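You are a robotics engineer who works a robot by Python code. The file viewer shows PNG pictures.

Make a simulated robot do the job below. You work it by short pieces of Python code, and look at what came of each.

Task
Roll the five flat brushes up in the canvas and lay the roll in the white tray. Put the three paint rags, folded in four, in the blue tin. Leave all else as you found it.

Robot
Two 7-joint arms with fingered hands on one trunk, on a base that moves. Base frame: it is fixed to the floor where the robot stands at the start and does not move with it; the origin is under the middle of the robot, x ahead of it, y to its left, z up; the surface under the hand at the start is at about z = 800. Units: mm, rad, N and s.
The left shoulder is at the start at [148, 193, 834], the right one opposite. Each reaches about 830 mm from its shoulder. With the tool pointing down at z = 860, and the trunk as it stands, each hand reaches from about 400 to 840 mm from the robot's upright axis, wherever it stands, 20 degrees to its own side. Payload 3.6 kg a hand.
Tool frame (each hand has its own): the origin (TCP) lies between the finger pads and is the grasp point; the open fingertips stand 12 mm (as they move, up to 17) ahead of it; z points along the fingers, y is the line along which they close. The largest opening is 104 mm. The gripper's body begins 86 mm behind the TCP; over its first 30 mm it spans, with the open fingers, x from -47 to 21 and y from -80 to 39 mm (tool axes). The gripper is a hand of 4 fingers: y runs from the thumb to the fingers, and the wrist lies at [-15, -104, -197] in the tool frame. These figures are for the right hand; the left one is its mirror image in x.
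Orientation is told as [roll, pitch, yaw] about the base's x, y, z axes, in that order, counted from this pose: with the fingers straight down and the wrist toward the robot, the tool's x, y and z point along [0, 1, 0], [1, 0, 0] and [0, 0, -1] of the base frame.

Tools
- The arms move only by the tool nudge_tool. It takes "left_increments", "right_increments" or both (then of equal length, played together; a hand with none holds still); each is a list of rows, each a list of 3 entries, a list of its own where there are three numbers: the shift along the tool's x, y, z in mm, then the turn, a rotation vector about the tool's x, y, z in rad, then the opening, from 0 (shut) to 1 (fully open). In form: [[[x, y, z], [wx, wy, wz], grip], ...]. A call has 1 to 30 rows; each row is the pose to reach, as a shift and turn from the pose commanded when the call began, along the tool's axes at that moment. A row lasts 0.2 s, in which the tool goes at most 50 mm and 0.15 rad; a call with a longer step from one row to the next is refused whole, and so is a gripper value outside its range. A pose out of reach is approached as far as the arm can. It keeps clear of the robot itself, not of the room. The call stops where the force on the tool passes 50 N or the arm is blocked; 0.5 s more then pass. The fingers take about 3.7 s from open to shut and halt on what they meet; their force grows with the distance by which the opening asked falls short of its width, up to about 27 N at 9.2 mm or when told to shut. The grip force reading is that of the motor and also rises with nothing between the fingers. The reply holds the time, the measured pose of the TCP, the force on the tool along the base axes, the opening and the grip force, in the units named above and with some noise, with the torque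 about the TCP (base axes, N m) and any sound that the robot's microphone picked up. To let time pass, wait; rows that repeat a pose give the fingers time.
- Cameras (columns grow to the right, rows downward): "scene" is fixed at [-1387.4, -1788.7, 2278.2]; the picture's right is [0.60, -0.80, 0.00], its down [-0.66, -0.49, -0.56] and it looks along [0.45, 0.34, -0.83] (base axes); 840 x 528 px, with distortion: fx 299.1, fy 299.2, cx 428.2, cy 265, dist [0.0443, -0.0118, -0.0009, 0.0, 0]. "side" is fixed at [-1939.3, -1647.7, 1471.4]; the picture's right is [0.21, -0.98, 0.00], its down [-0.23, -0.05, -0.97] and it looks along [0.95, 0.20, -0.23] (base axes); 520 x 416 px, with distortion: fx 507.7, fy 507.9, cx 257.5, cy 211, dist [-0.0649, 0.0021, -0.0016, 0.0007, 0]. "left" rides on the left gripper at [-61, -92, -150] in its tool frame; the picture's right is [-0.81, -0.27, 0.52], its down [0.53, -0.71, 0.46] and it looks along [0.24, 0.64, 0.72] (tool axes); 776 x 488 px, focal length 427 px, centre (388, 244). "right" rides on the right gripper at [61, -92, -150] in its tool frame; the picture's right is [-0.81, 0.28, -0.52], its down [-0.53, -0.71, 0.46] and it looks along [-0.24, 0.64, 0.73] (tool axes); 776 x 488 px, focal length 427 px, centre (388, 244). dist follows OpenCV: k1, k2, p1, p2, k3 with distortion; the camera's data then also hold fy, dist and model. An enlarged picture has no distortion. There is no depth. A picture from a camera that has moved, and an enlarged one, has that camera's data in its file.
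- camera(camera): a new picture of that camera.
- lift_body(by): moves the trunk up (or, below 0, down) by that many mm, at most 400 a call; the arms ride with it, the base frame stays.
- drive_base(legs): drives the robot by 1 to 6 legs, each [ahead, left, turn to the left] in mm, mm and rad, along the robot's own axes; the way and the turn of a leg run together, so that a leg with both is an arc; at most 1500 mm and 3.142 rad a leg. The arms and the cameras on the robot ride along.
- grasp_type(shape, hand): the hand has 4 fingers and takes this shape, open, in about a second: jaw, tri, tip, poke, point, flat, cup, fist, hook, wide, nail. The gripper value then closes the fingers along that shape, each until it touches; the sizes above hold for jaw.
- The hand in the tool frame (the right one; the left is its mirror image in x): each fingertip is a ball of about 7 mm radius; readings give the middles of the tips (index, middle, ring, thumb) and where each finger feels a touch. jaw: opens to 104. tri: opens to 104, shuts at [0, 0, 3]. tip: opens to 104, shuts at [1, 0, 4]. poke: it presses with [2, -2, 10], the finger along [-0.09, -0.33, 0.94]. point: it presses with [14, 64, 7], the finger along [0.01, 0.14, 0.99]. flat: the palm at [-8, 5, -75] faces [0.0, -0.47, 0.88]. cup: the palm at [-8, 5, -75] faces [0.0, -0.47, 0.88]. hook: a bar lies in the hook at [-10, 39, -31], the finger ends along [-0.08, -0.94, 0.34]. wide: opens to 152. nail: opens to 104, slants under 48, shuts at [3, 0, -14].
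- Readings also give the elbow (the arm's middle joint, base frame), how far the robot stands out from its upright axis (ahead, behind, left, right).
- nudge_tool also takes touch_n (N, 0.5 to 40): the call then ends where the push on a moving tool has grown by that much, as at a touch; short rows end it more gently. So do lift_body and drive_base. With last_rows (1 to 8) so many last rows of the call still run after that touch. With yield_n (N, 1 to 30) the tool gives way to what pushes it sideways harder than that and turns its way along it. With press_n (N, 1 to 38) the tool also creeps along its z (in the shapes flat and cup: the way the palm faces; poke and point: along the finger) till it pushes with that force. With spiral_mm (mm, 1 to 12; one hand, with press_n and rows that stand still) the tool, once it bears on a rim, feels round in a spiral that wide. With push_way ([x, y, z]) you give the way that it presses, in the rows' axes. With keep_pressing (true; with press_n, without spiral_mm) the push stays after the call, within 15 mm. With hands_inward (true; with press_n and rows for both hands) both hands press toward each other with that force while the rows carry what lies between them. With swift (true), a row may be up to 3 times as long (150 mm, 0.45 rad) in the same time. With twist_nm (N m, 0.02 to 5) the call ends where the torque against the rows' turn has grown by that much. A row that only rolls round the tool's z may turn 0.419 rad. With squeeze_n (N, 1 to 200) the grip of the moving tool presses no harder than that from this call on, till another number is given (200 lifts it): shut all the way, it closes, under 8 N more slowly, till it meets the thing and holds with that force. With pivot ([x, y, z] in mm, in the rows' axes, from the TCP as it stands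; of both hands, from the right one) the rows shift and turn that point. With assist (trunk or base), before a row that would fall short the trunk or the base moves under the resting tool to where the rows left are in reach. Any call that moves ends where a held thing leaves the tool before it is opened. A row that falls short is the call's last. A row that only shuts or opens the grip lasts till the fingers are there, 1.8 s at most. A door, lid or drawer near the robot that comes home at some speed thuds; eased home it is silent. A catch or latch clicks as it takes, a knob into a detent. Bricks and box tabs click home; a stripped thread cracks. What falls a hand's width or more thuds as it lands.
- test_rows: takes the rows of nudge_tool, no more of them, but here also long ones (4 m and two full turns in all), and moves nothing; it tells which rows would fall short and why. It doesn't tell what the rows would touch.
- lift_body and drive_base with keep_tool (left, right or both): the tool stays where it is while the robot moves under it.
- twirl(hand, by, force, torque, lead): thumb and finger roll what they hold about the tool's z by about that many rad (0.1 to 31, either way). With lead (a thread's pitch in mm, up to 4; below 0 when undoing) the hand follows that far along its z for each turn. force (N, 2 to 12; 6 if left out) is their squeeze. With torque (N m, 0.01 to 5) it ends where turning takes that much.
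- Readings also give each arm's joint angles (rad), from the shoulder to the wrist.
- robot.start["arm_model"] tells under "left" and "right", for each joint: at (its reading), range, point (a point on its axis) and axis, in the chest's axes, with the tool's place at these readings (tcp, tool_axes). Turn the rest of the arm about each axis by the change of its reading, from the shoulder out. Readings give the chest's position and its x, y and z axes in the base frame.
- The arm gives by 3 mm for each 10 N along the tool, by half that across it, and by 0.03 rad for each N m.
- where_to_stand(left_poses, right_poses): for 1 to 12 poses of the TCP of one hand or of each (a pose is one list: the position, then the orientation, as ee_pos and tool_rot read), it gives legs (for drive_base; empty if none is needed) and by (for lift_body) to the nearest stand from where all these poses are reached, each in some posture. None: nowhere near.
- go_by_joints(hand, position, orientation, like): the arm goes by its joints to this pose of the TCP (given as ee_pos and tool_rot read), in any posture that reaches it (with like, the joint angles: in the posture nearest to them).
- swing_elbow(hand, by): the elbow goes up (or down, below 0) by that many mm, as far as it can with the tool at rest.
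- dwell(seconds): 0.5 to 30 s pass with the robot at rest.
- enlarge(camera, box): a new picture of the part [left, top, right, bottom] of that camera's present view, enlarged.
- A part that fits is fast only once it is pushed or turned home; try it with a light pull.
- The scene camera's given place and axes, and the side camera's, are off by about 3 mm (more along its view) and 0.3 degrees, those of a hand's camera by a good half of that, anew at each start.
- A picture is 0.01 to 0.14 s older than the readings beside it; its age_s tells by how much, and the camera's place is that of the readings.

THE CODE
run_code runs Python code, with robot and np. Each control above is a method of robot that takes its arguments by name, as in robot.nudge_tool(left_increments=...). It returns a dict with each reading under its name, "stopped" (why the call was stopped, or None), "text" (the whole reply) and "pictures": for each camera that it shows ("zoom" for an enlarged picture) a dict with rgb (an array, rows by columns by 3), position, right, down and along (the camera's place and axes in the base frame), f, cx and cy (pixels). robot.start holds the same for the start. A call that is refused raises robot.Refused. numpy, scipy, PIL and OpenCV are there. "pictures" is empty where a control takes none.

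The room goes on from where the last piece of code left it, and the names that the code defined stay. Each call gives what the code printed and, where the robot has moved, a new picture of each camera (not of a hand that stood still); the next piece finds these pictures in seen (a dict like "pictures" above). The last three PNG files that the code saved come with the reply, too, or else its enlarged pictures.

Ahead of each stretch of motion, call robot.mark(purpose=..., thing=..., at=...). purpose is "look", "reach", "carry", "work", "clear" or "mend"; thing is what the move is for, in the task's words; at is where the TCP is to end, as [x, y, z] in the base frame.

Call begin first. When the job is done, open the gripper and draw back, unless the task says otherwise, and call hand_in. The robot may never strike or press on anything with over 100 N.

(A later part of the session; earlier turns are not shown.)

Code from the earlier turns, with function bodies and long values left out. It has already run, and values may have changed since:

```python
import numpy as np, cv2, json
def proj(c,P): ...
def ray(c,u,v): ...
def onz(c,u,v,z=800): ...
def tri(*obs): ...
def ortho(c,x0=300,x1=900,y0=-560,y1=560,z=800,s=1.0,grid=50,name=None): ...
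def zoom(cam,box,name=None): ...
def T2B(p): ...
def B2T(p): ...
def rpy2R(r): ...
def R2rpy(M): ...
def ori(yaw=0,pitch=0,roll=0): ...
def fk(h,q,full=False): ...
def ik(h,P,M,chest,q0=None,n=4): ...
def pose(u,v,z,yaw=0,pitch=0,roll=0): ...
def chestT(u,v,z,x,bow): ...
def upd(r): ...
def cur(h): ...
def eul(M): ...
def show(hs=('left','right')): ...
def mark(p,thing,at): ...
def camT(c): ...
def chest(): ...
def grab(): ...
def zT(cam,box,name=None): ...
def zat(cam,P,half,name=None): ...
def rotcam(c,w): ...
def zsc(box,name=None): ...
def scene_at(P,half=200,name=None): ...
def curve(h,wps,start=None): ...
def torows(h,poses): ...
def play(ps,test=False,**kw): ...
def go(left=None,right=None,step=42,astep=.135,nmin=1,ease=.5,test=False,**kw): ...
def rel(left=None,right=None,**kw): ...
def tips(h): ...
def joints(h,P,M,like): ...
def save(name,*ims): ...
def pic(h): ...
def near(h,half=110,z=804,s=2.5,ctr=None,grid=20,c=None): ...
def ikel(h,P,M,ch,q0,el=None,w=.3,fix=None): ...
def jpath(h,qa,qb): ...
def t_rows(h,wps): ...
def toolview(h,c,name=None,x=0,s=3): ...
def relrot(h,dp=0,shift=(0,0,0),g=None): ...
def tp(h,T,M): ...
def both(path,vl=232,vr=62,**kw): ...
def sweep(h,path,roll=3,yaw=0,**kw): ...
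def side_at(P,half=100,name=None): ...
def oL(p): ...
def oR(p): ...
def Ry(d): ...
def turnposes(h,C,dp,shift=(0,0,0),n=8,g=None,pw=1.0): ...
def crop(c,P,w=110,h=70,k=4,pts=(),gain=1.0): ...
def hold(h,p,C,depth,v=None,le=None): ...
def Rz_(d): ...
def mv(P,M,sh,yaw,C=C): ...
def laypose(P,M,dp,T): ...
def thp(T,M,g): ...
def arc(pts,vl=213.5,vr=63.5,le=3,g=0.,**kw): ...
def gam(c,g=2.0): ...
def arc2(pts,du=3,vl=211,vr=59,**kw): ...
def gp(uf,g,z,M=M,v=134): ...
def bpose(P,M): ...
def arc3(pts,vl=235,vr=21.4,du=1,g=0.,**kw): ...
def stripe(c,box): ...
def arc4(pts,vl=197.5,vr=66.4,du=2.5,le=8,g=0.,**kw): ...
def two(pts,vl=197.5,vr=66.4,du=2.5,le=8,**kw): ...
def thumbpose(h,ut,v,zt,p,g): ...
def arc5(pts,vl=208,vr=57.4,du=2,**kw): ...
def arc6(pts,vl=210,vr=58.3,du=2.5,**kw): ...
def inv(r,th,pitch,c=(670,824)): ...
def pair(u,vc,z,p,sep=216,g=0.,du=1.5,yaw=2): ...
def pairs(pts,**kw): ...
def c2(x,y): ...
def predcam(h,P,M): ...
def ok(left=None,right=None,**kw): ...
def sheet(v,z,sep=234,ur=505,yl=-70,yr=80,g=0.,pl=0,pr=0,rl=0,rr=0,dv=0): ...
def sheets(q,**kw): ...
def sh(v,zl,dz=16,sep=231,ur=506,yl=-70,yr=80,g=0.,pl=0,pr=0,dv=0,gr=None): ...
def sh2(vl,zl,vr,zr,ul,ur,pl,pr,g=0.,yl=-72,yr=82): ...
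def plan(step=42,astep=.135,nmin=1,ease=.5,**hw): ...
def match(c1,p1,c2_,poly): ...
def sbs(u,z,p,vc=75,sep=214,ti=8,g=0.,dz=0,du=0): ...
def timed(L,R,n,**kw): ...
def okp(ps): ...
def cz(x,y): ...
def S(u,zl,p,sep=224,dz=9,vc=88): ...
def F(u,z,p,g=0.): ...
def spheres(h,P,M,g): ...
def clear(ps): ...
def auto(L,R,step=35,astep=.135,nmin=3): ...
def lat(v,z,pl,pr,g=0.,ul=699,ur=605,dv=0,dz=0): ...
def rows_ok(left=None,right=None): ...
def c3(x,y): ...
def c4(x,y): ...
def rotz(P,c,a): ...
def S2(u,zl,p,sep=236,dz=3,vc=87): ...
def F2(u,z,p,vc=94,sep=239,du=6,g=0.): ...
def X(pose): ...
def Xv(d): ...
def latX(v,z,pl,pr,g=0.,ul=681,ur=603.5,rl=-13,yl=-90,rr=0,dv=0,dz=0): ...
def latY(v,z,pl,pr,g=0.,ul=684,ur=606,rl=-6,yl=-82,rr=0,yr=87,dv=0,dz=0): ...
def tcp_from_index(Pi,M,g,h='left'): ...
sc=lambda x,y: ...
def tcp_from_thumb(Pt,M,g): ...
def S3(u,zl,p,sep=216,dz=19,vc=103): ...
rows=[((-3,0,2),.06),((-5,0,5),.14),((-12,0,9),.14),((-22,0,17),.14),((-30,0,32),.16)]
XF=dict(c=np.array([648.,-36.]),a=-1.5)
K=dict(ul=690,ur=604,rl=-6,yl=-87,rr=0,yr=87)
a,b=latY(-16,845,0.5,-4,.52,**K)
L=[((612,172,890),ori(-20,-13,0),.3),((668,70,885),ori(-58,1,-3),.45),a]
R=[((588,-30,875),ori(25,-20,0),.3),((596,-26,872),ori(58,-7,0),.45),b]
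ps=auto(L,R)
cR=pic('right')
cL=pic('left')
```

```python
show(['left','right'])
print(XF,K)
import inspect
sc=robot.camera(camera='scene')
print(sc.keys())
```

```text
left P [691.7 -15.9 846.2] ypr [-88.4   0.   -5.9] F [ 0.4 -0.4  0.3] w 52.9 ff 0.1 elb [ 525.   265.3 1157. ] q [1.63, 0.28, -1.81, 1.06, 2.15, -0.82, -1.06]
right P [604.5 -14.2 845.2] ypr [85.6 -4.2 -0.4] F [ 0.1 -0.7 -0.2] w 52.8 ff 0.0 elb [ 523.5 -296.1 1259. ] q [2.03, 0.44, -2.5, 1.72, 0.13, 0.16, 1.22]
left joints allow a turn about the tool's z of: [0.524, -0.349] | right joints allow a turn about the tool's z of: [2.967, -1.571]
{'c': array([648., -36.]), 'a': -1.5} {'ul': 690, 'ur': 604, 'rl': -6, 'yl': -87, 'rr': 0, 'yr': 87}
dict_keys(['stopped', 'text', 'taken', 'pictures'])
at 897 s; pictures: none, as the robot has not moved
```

```python
cl=pic('left'); cr=pic('right'); cs=pic('scene')
save('a.png',cl['rgb'],cr['rgb'])
z=zat('scene',np.array([660,200,810.]),380,'b.png')
print(tips('left'),tips('right'))
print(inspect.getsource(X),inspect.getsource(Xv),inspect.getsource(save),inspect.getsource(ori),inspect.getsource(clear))
```

```text
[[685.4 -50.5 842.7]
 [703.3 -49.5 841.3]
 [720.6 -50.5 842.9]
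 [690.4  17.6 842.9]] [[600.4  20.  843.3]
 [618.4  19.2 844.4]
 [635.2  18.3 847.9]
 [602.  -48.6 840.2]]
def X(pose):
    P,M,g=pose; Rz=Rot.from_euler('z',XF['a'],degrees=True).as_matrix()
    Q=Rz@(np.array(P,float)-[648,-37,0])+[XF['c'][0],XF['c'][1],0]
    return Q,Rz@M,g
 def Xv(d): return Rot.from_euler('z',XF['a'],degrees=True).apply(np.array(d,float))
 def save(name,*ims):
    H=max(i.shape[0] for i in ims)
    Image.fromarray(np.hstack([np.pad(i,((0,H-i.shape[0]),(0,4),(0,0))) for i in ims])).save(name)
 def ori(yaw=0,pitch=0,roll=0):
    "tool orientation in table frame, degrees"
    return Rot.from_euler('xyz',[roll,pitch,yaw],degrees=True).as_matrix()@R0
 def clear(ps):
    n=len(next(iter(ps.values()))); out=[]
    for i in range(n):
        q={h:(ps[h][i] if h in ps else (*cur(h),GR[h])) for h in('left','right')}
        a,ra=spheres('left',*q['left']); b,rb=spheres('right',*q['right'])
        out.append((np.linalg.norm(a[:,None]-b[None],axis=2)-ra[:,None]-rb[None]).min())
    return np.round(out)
at 897 s; pictures: a.png, b.png
```

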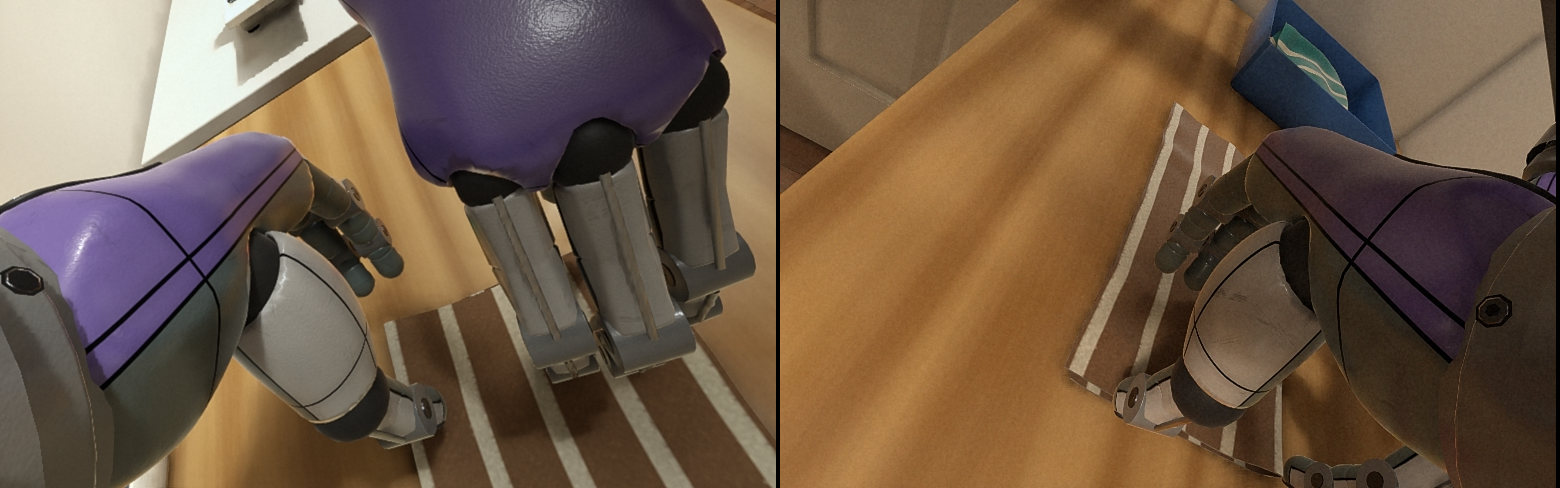

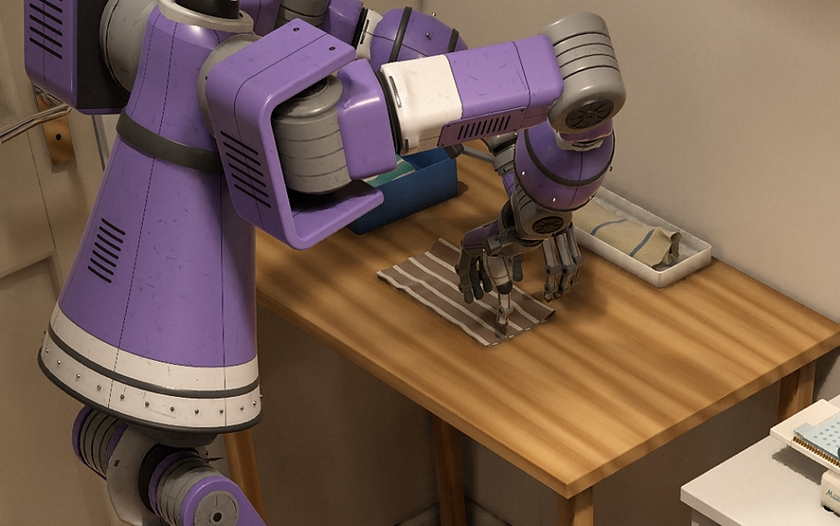

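```python
mark('reach','brown paint rag, end of the once-folded strip',latY(-16.5,815,0.5,-4,.52,**K)[0][0])
sheets([latY(-16.5,815,0.5,-4,.52,**K)],step=14)
rows=[((0,0,0),.52)]*4+[(Xv((0,23*k/9,0)),.52*(1-k/9)) for k in range(1,10)]+[(Xv((0,23,0)),0)]*3
rel(left=rows,right=rows,press_n=6,squeeze_n=18)
show(['left','right'])
mark('work','brown paint rag, second fold',latY(26,848,0,-2,0,**K)[0][0])
sheets([latY(10,822,0.5,-4,0,**K),latY(26,848,0,-2,0,**K)],step=14)
show(['left','right'])
z=zat('scene',np.array([650,60,830.]),170,'b.png')
z=zat('side',np.array([650,60,830.]),200,'c.png')
```

```text
left P [689.5   3.9 812.3] ypr [-88.4   0.5  -6. ] F [-1.  -2.4  6.6] w 7.6 ff 17.7 elb [ 517.7  266.  1137. ] q [1.56, 0.28, -1.8, 0.98, 2.16, -0.82, -1.16]
right P [605.9   9.4 812.2] ypr [85.5 -3.9 -0.2] F [ 1.3 -1.8  6.1] w 10.6 ff 17.9 elb [ 531.2 -271.3 1227. ] q [1.91, 0.36, -2.47, 1.61, 0.14, 0.14, 1.22]
left_mean force: [-0.98, -2.26, 7.36] | left_touch: [-, [16.1, 7.7, 11.1], -, -] | right_mean force: [0.81, -1.9, 6.11] | left joints allow a turn about the tool's z of: [0.349, -0.349] | right joints allow a turn about the tool's z of: [2.967, -1.571]
left P [691.9  27.8 845.8] ypr [-88.4   0.4  -6.3] F [-2.2 -0.4  0.4] w 4.8 ff 18.1 elb [ 517.3  296.4 1158. ] q [1.62, 0.38, -1.79, 1.11, 2.15, -0.86, -1.1]
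right P [605.7  28.1 845.8] ypr [85.4 -1.9  0.3] F [ 2.4 -0.3 -0.7] w 7.8 ff 17.9 elb [ 537.9 -246.7 1267. ] q [2.05, 0.28, -2.52, 1.68, 0.2, 0.12, 1.3]
left joints allow a turn about the tool's z of: [0.524, -0.349] | right joints allow a turn about the tool's z of: [2.967, -1.571]
at 904 s; pictures: scene, right, left, side, b.png, c.png
```

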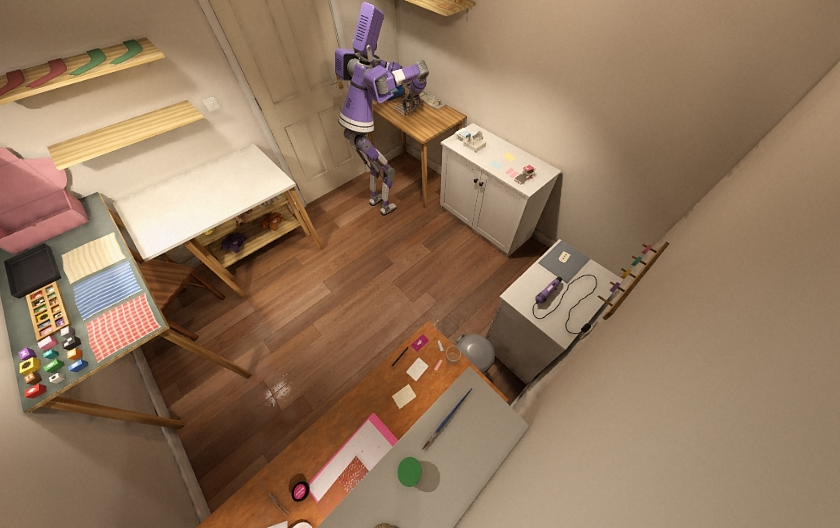

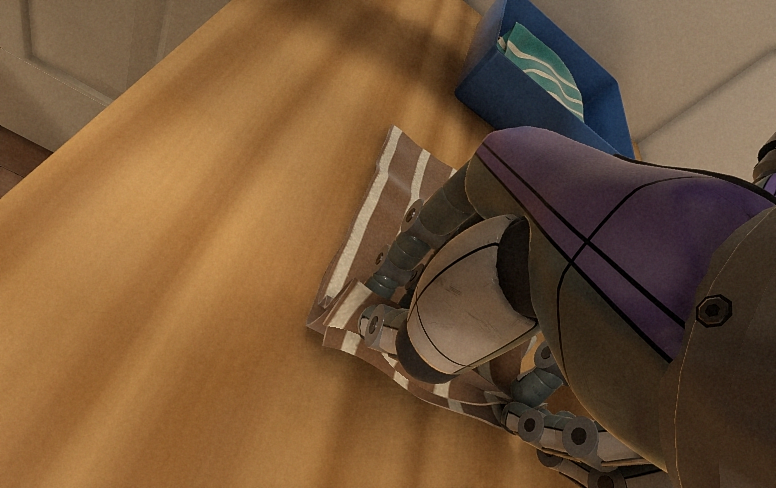

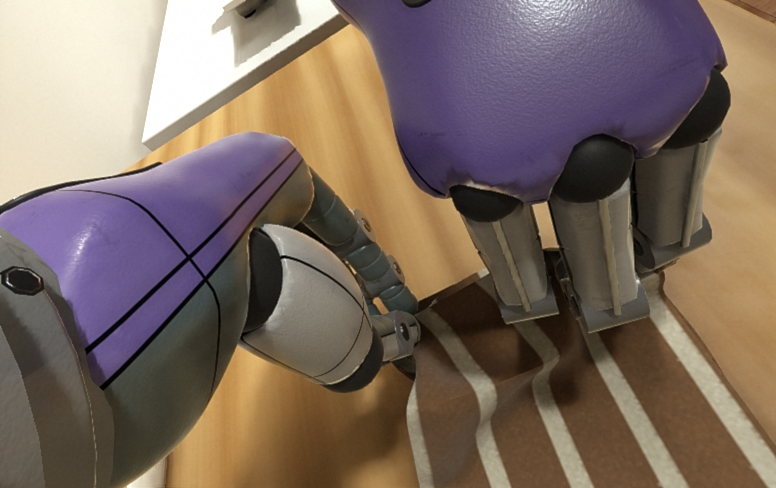

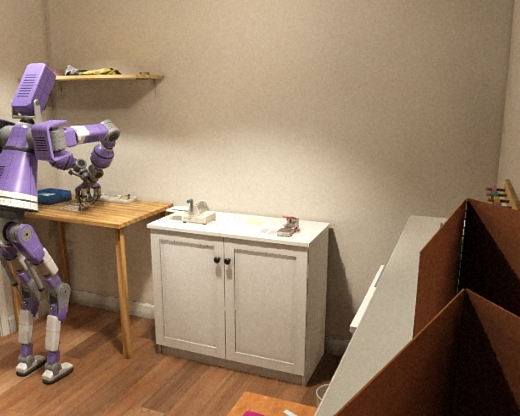

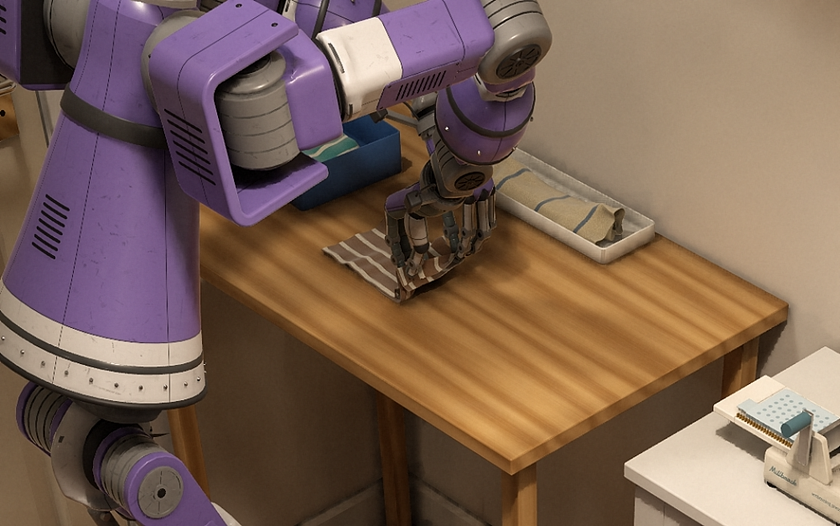

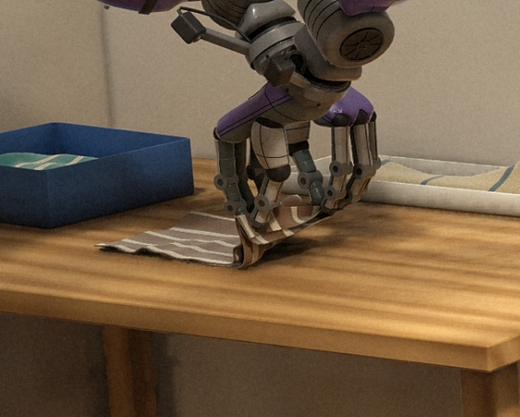

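```python
zT('right',[280,240,560,440],'a.png'); zT('left',[330,230,610,420],'b.png')
z=zat('side',np.array([620,30,830.]),70,'c.png')
```

```text
at 904 s; pictures: a.png, b.png, c.png
```

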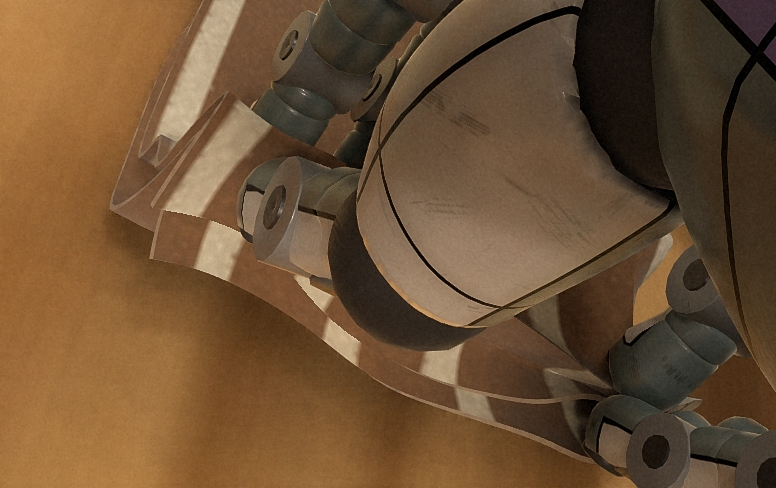

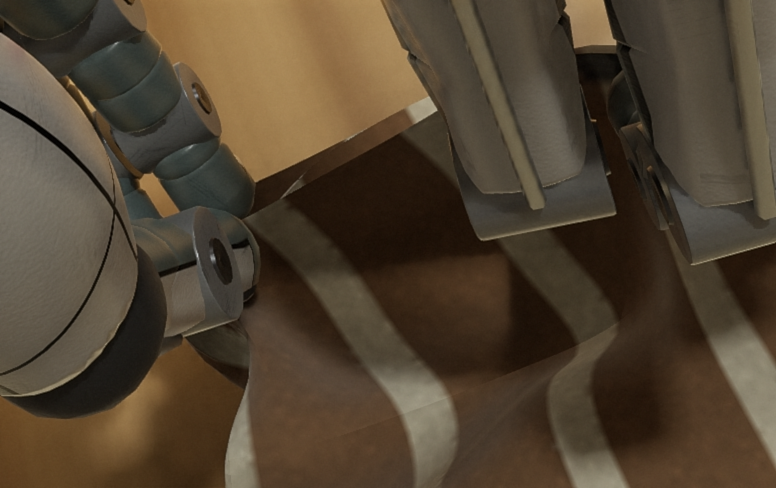

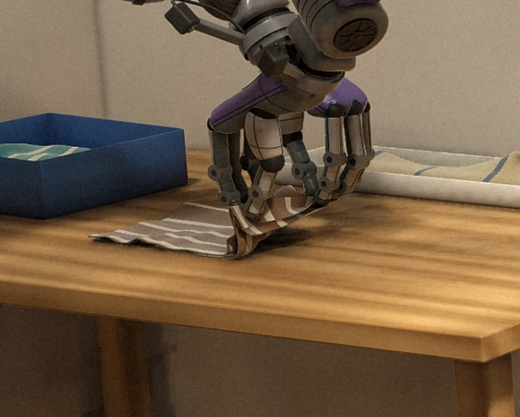

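```python
K2=dict(K); K2.update(yl=-84,rr=-1,yr=89)
K3=dict(K); K3.update(yl=-80,rr=-3,yr=93)
q=[latY(60,882,-2,1,0,**K2),latY(92,902,-6,6,0,**K3)]
q2=[latY(134,868,-12,12,0,**K3),latY(170,833,-16.5,16.5,0,**K3),latY(181,823,-18,18,0,**K3)]
ps=auto([a for a,b in q+q2],[b for a,b in q+q2],step=20)
print(okp(ps),clear(ps))
mark('work','brown paint rag, second fold',q[-1][0][0])
ps=auto([a for a,b in q],[b for a,b in q],step=18)
if okp(ps): play(ps)
show(['left','right'])
z=zat('scene',np.array([650,100,830.]),170,'b.png')
z=zat('side',np.array([650,100,840.]),150,'c.png')
```

```text
True [26. 25. 25. 25. 25. 25. 25. 25. 25. 24. 24. 24. 24. 23. 23. 23. 23. 23. 23.]
left P [693.   92.7 901.8] ypr [-82.   -6.   -5.6] F [-2.  -0.3  0.4] w 4.8 ff 17.7 elb [ 486.5  376.2 1183. ] q [1.68, 0.66, -1.73, 1.35, 2.21, -0.82, -1.1]
right P [607.7  93.9 902.2] ypr [91.2  6.2 -3.1] F [ 2.6 -0.4 -0.6] w 6.4 ff 18.2 elb [ 531.6 -145.2 1340. ] q [2.29, -0.06, -2.57, 1.67, 0.05, 0.16, 1.71]
left joints allow a turn about the tool's z of: [1.222, -0.524] | right joints allow a turn about the tool's z of: [0.0, -1.396]
at 905 s; pictures: scene, right, left, side, b.png, c.png
```

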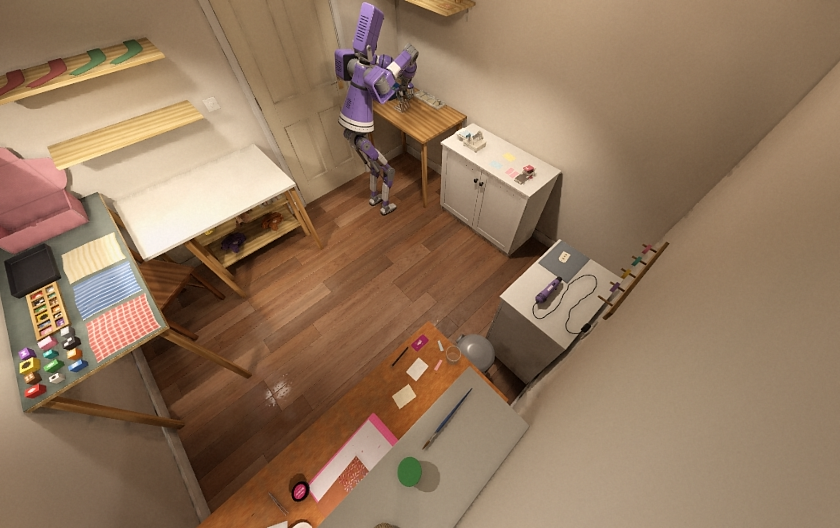

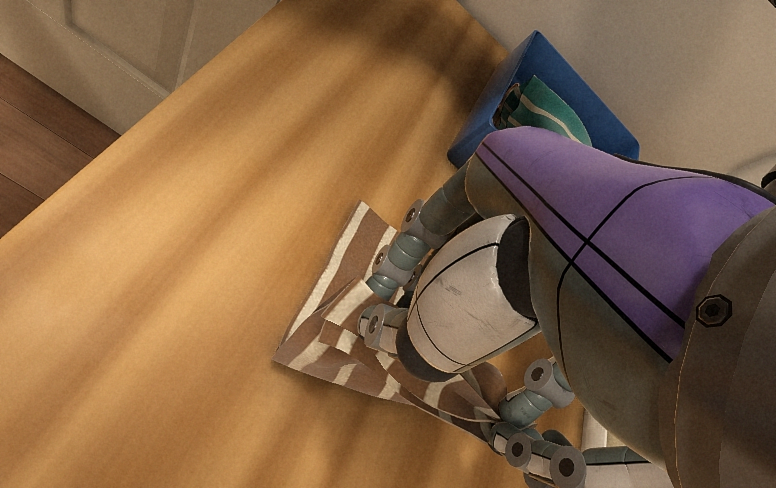

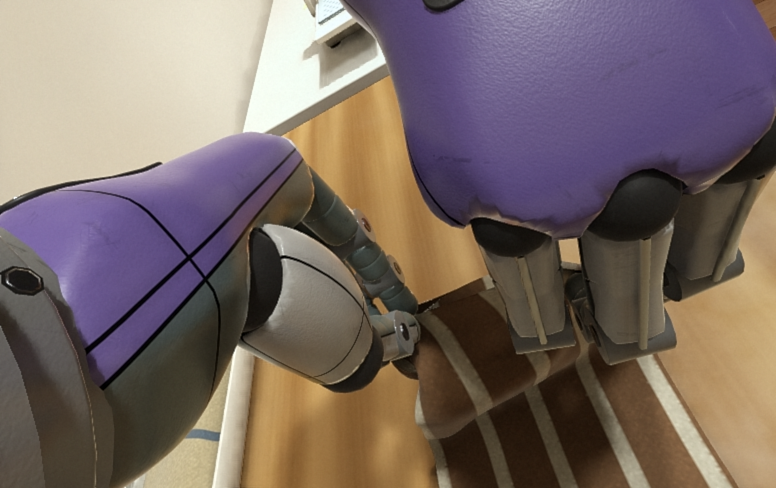

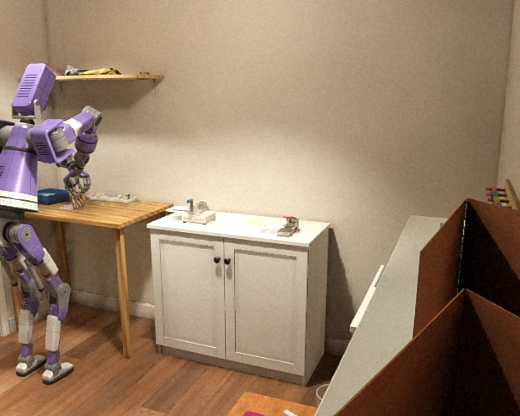

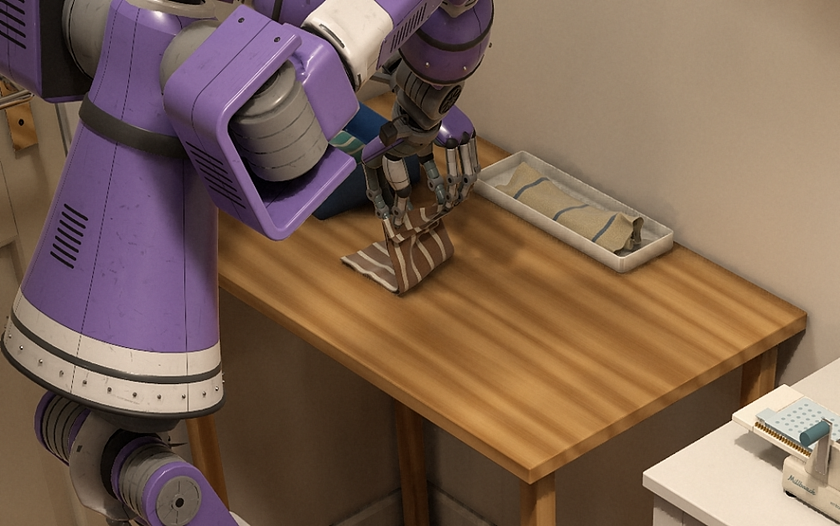

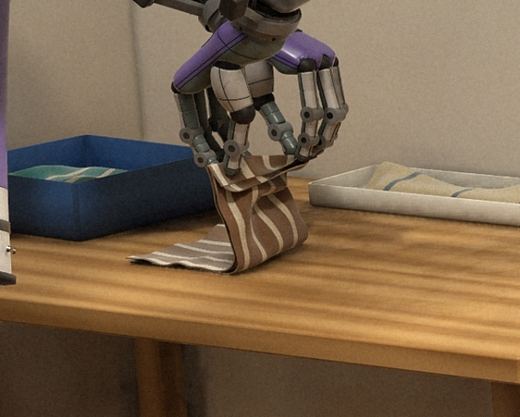

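```python
cr=pic('right'); cl=pic('left'); cs=zat('scene',np.array([650,130,820.]),150)
a=ortho(cr,540,780,20,280,z=804,s=2.5,grid=20); b=ortho(cl,540,780,20,280,z=804,s=2.5,grid=20)
save('a.png',a,b)
ortho(cs,540,780,20,280,z=804,s=2.5,grid=20,name='b.png')
print(onz(cr,(361,200),804),onz(cr,(273,360),804))
```

```text
Traceback (most recent call last):
  File "code374", line 5, in <module>
    print(onz(cr,(361,200),804),onz(cr,(273,360),804))
          ~~~^^^^^^^^^^^^^^^^^^
  File "code2", line 17, in onz
    d=ray(c,u,v); return c['position']+d*(z-c['position'][2])/d[2]
  File "code2", line 12, in ray
    x=(u-c['cx'])/c['f']; y=(v-c['cy'])/c.get('fy',c['f'])
       ~^~~~~~~~
TypeError: unsupported operand type(s) for -: 'tuple' and 'float'
at 905 s; pictures: a.png, b.png
```

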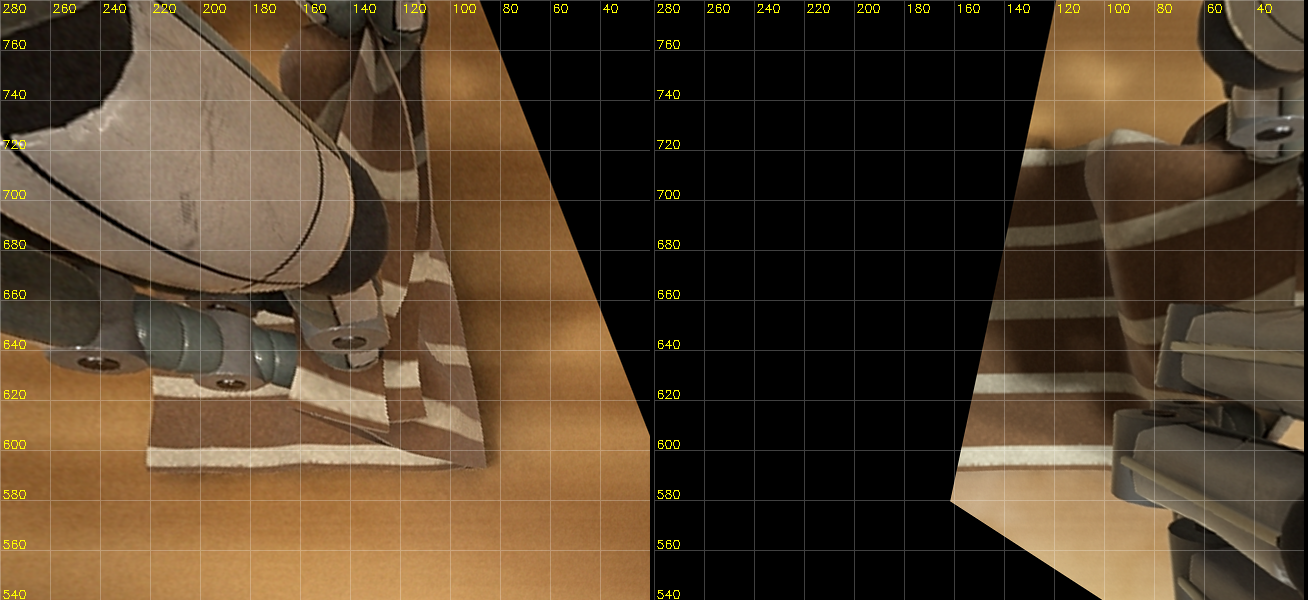

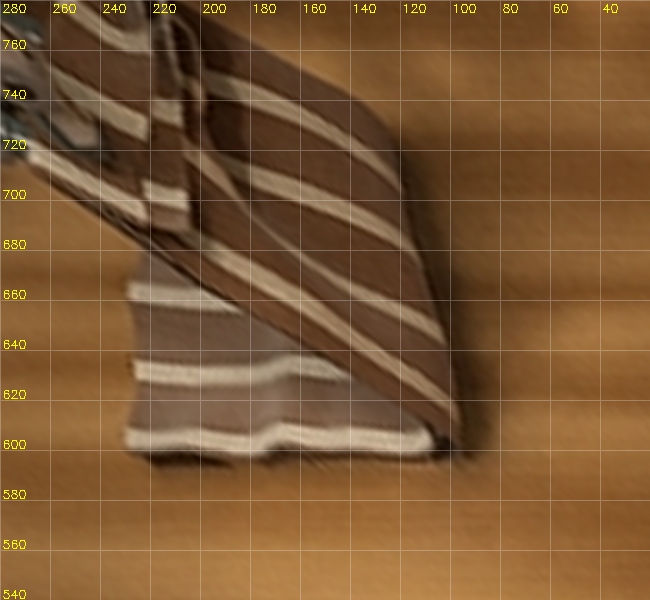

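```python
XF.update(c=np.array([655.,-35.]),a=0.)
K3.update(yr=91,yl=-82,ul=689)
q2=[latY(134,868,-12,12,0,**K3),latY(170,833,-16.5,16.5,0,**K3),latY(181,823,-18,18,0,**K3)]
ps=auto([a for a,b in q2],[b for a,b in q2],step=16)
print(okp(ps),clear(ps))
mark('work','brown paint rag, second fold',q2[-1][0][0])
if okp(ps): play(ps)
show(['left','right'])
z=zat('scene',np.array([650,160,830.]),170,'b.png')
z=zat('side',np.array([650,160,840.]),150,'c.png')
cr=pic('right'); cl=pic('left')
a=ortho(cr,540,780,40,300,z=808,s=2.5,grid=20); b=ortho(cl,540,780,40,300,z=808,s=2.5,grid=20)
save('a.png',a,b)
```

```text
True [24. 24. 24. 24. 24. 23. 23. 23. 23. 23. 23. 23. 23. 23.]
left P [695.8 181.9 822.5] ypr [-81.9 -18.2  -6.3] F [-0.8 -0.5  1.6] w 2.0 ff 18.2 elb [ 454.1  375.4 1108. ] q [1.33, 0.66, -1.43, 0.87, 2.45, -1.11, -1.71]
right P [609.7 183.  824. ] ypr [91.4 17.6 -2.6] F [3.  0.3 0. ] w 3.9 ff 17.8 elb [ 518.7  -52.  1234. ] q [1.94, -0.36, -2.48, 1.1, -0.83, 0.48, 2.59]
left joints allow a turn about the tool's z of: [0.349, -0.873] | right joints allow a turn about the tool's z of: [0.0, -0.524]
at 909 s; pictures: scene, right, left, side, b.png, c.png, a.png
```

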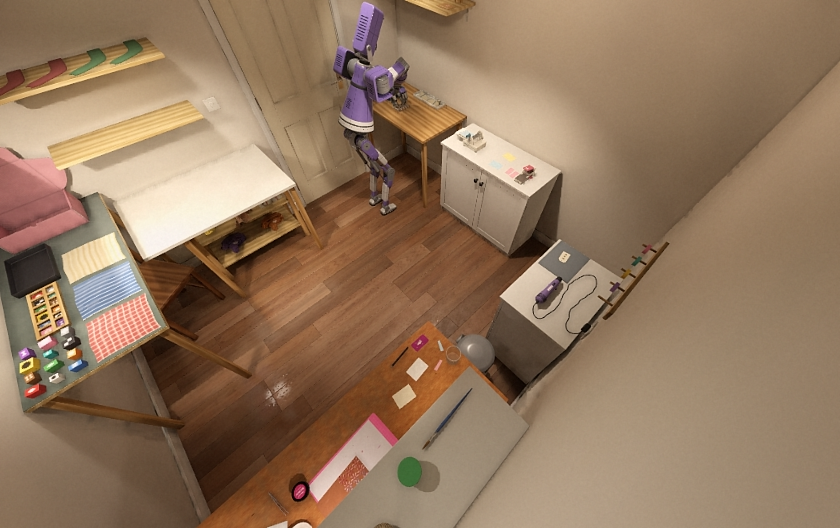

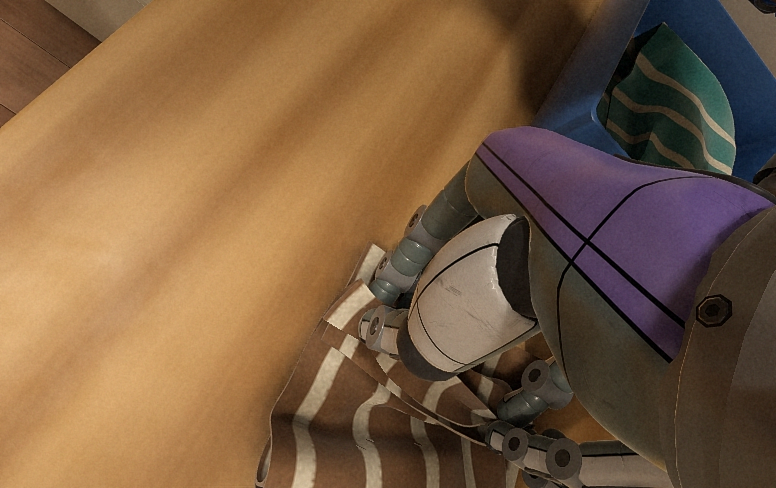

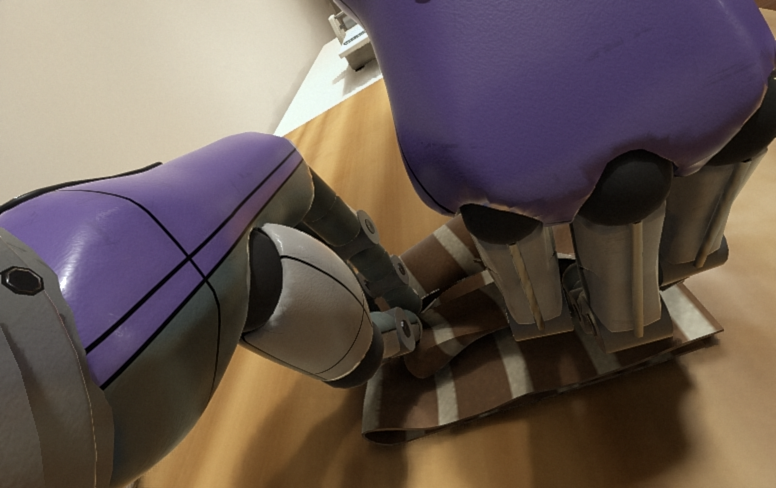

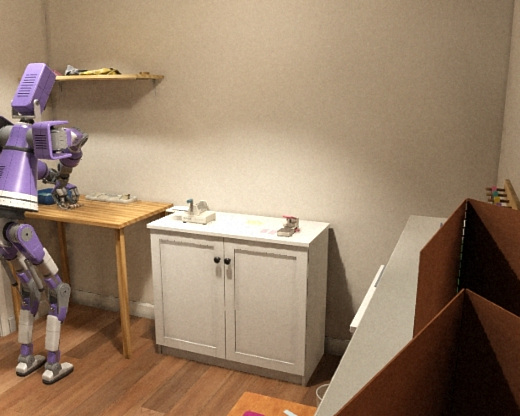

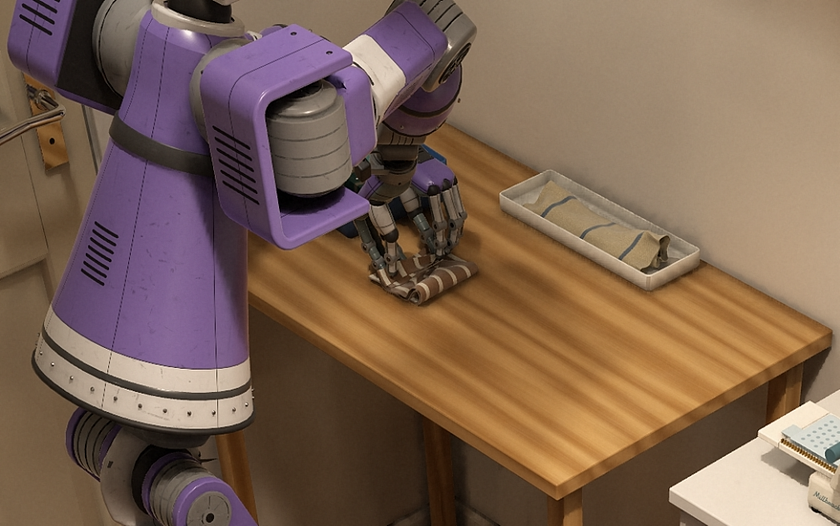

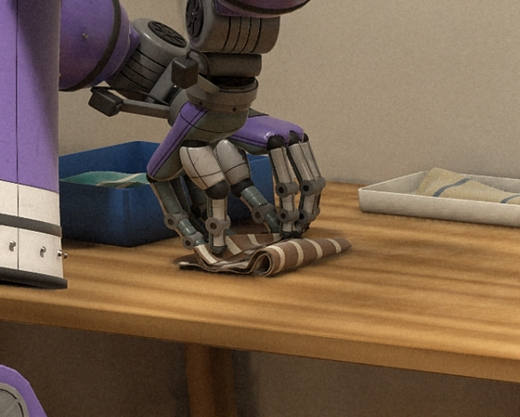

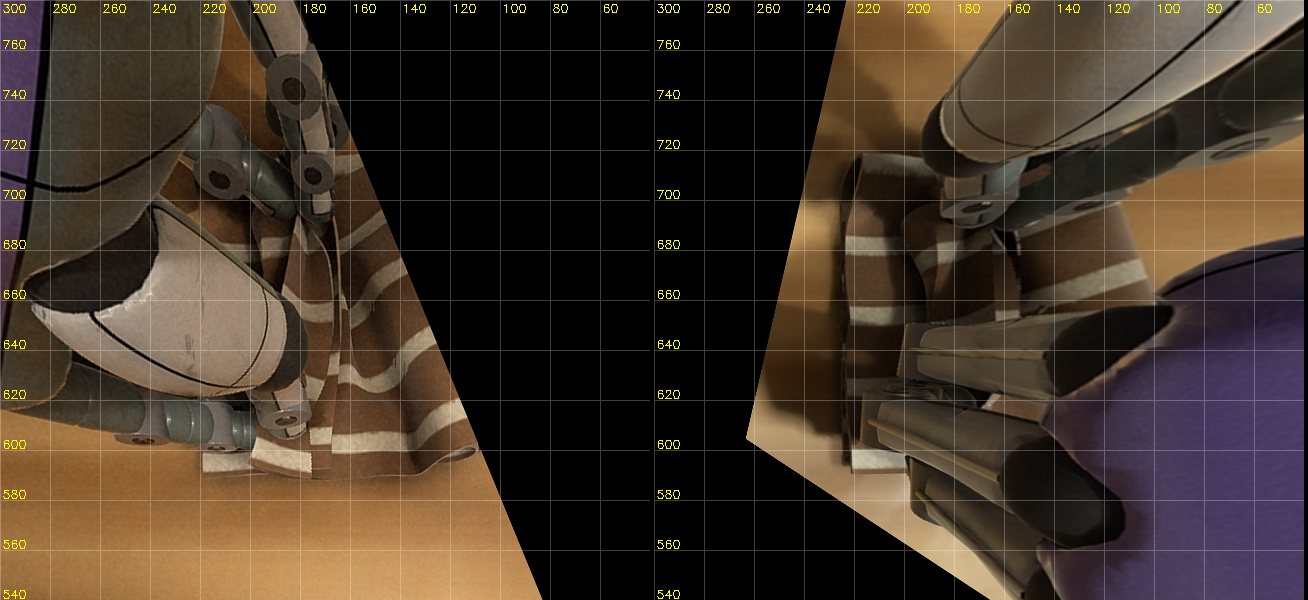

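```python
rows=[(Xv((0,3,1)),.08),(Xv((0,6,3)),.16),(Xv((0,16,4)),.16),(Xv((0,28,7)),.16),(Xv((0,38,14)),.16),(Xv((0,42,32)),.16)]
good=rows_ok(rows,rows); print(good)
```

```text
True
at 909 s; pictures: scene, side
```

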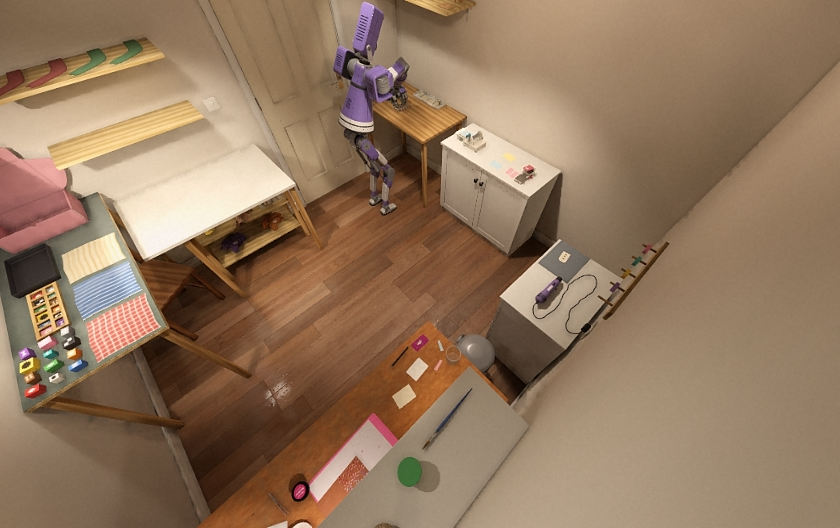

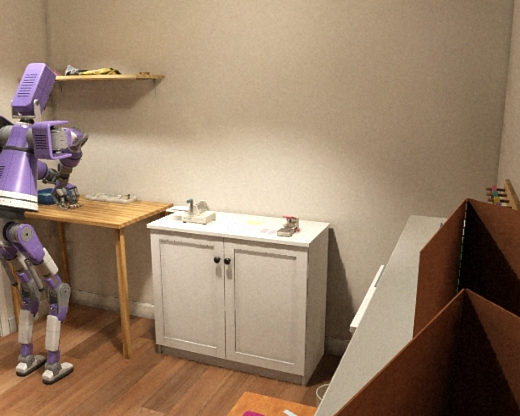

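```python
mark('clear','brown paint rag, second fold',cur('left')[0]+[0,42,32])
rel(left=rows,right=rows)
show(['left','right'])
z=zat('scene',np.array([650,160,830.]),120,'b.png')
z=zat('side',np.array([650,160,840.]),120,'c.png')
cr=pic('right'); cl=pic('left')
a=ortho(cr,540,780,40,300,z=808,s=2.5,grid=20); b=ortho(cl,540,780,40,300,z=808,s=2.5,grid=20)
save('a.png',a,b)
```

```text
left P [695.5 224.3 854. ] ypr [-81.8 -18.1  -6.2] F [ 0.3 -0.5 -0.1] w 17.6 ff 0.0 elb [ 445.5  400.2 1127. ] q [1.38, 0.75, -1.42, 0.91, 2.45, -1.19, -1.7]
right P [609.5 225.  855.4] ypr [91.4 17.6 -2.7] F [ 0.4  0.5 -0.1] w 17.2 ff 0.1 elb [ 513.9  -42.7 1221. ] q [1.88, -0.37, -2.26, 0.98, -1.06, 0.67, 2.7]
left joints allow a turn about the tool's z of: [0.349, -0.873] | right joints allow a turn about the tool's z of: [0.0, -0.349]
at 910 s; pictures: scene, right, left, side, b.png, c.png, a.png
```

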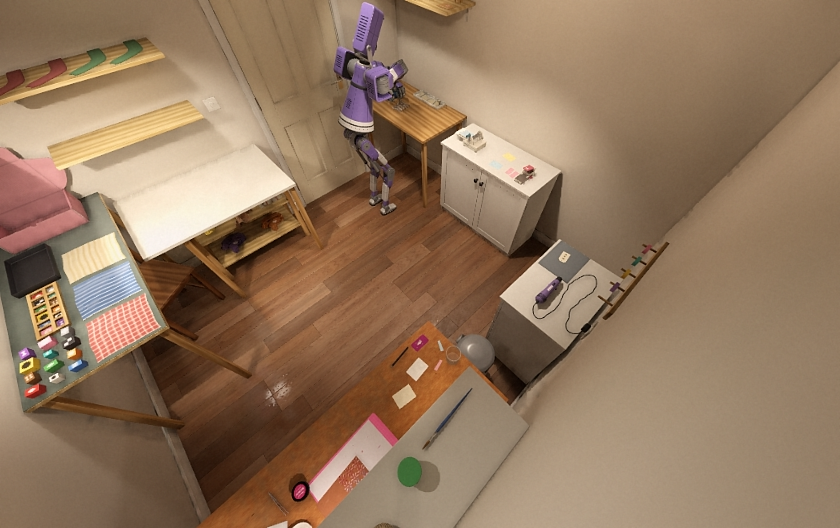

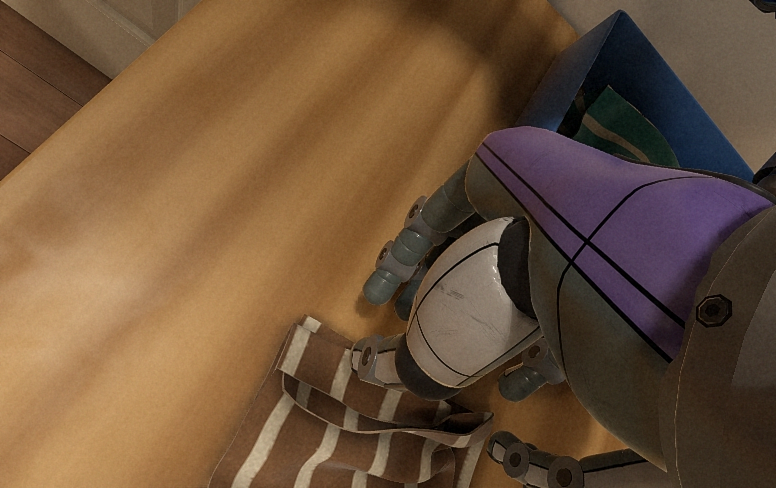

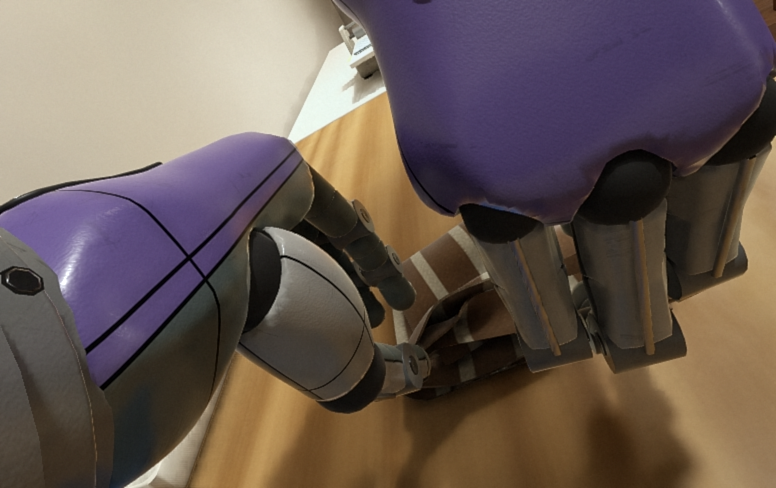

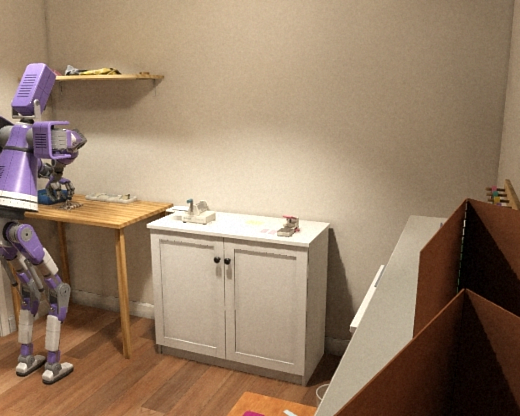

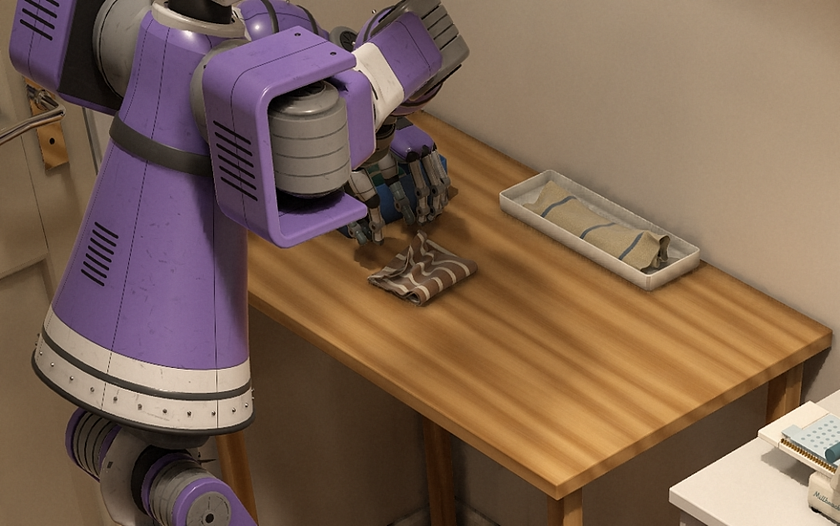

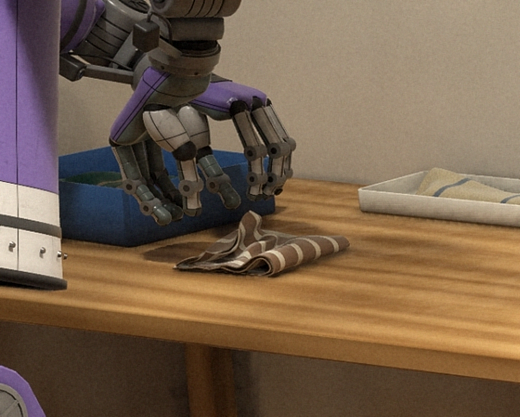

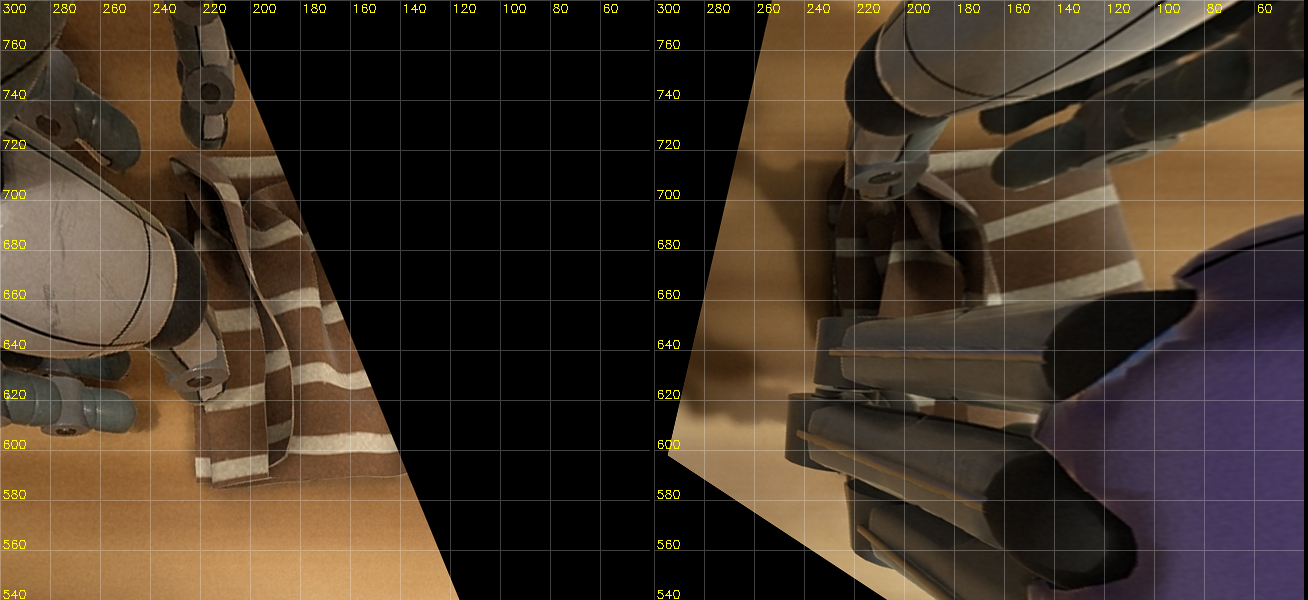

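```python
R1=[(np.array([606.,170,890]),ori(86,3,-2),.16),(np.array([606.,90,912]),ori(73,-14,0),.16)]
L1=[(np.array([694.,222,885]),ori(-84,-8,-5),.25),(np.array([680.,205,900]),ori(-88,6,-2),.4)]
ps=auto(L1,R1,step=30)
print(okp(ps),clear(ps))
mark('clear','brown paint rag',R1[-1][0])
if okp(ps) and clear(ps).min()>=13: play(ps)
show(['left','right'])
z=zat('scene',np.array([650,160,830.]),120,'b.png')
z=zat('side',np.array([650,160,840.]),120,'c.png')
cr=pic('right'); cl=pic('left')
a=ortho(cr,540,780,40,300,z=808,s=2.5,grid=20); b=ortho(cl,540,780,40,300,z=808,s=2.5,grid=20)
save('a.png',a,b)
```

```text
True [25. 31. 36. 32. 27. 31. 36.]
left P [680.1 205.  899.9] ypr [-87.9   6.1  -1.6] F [ 0.3 -0.2  0.3] w 41.2 ff 0.0 elb [ 455.1  420.3 1193. ] q [1.69, 0.84, -1.68, 1.42, 1.98, -1.02, -1.14]
right P [606.3  90.1 912.1] ypr [ 72.8 -13.9  -0.2] F [ 0.1 -0.8 -0.2] w 17.2 ff 0.0 elb [ 537.3 -221.4 1313. ] q [2.21, 0.19, -2.56, 1.88, -0.88, -0.32, 2.69]
left joints allow a turn about the tool's z of: [2.094, -3.665] | right joints allow a turn about the tool's z of: [2.793, -0.175]
at 912 s; pictures: scene, right, left, side, b.png, c.png, a.png
```

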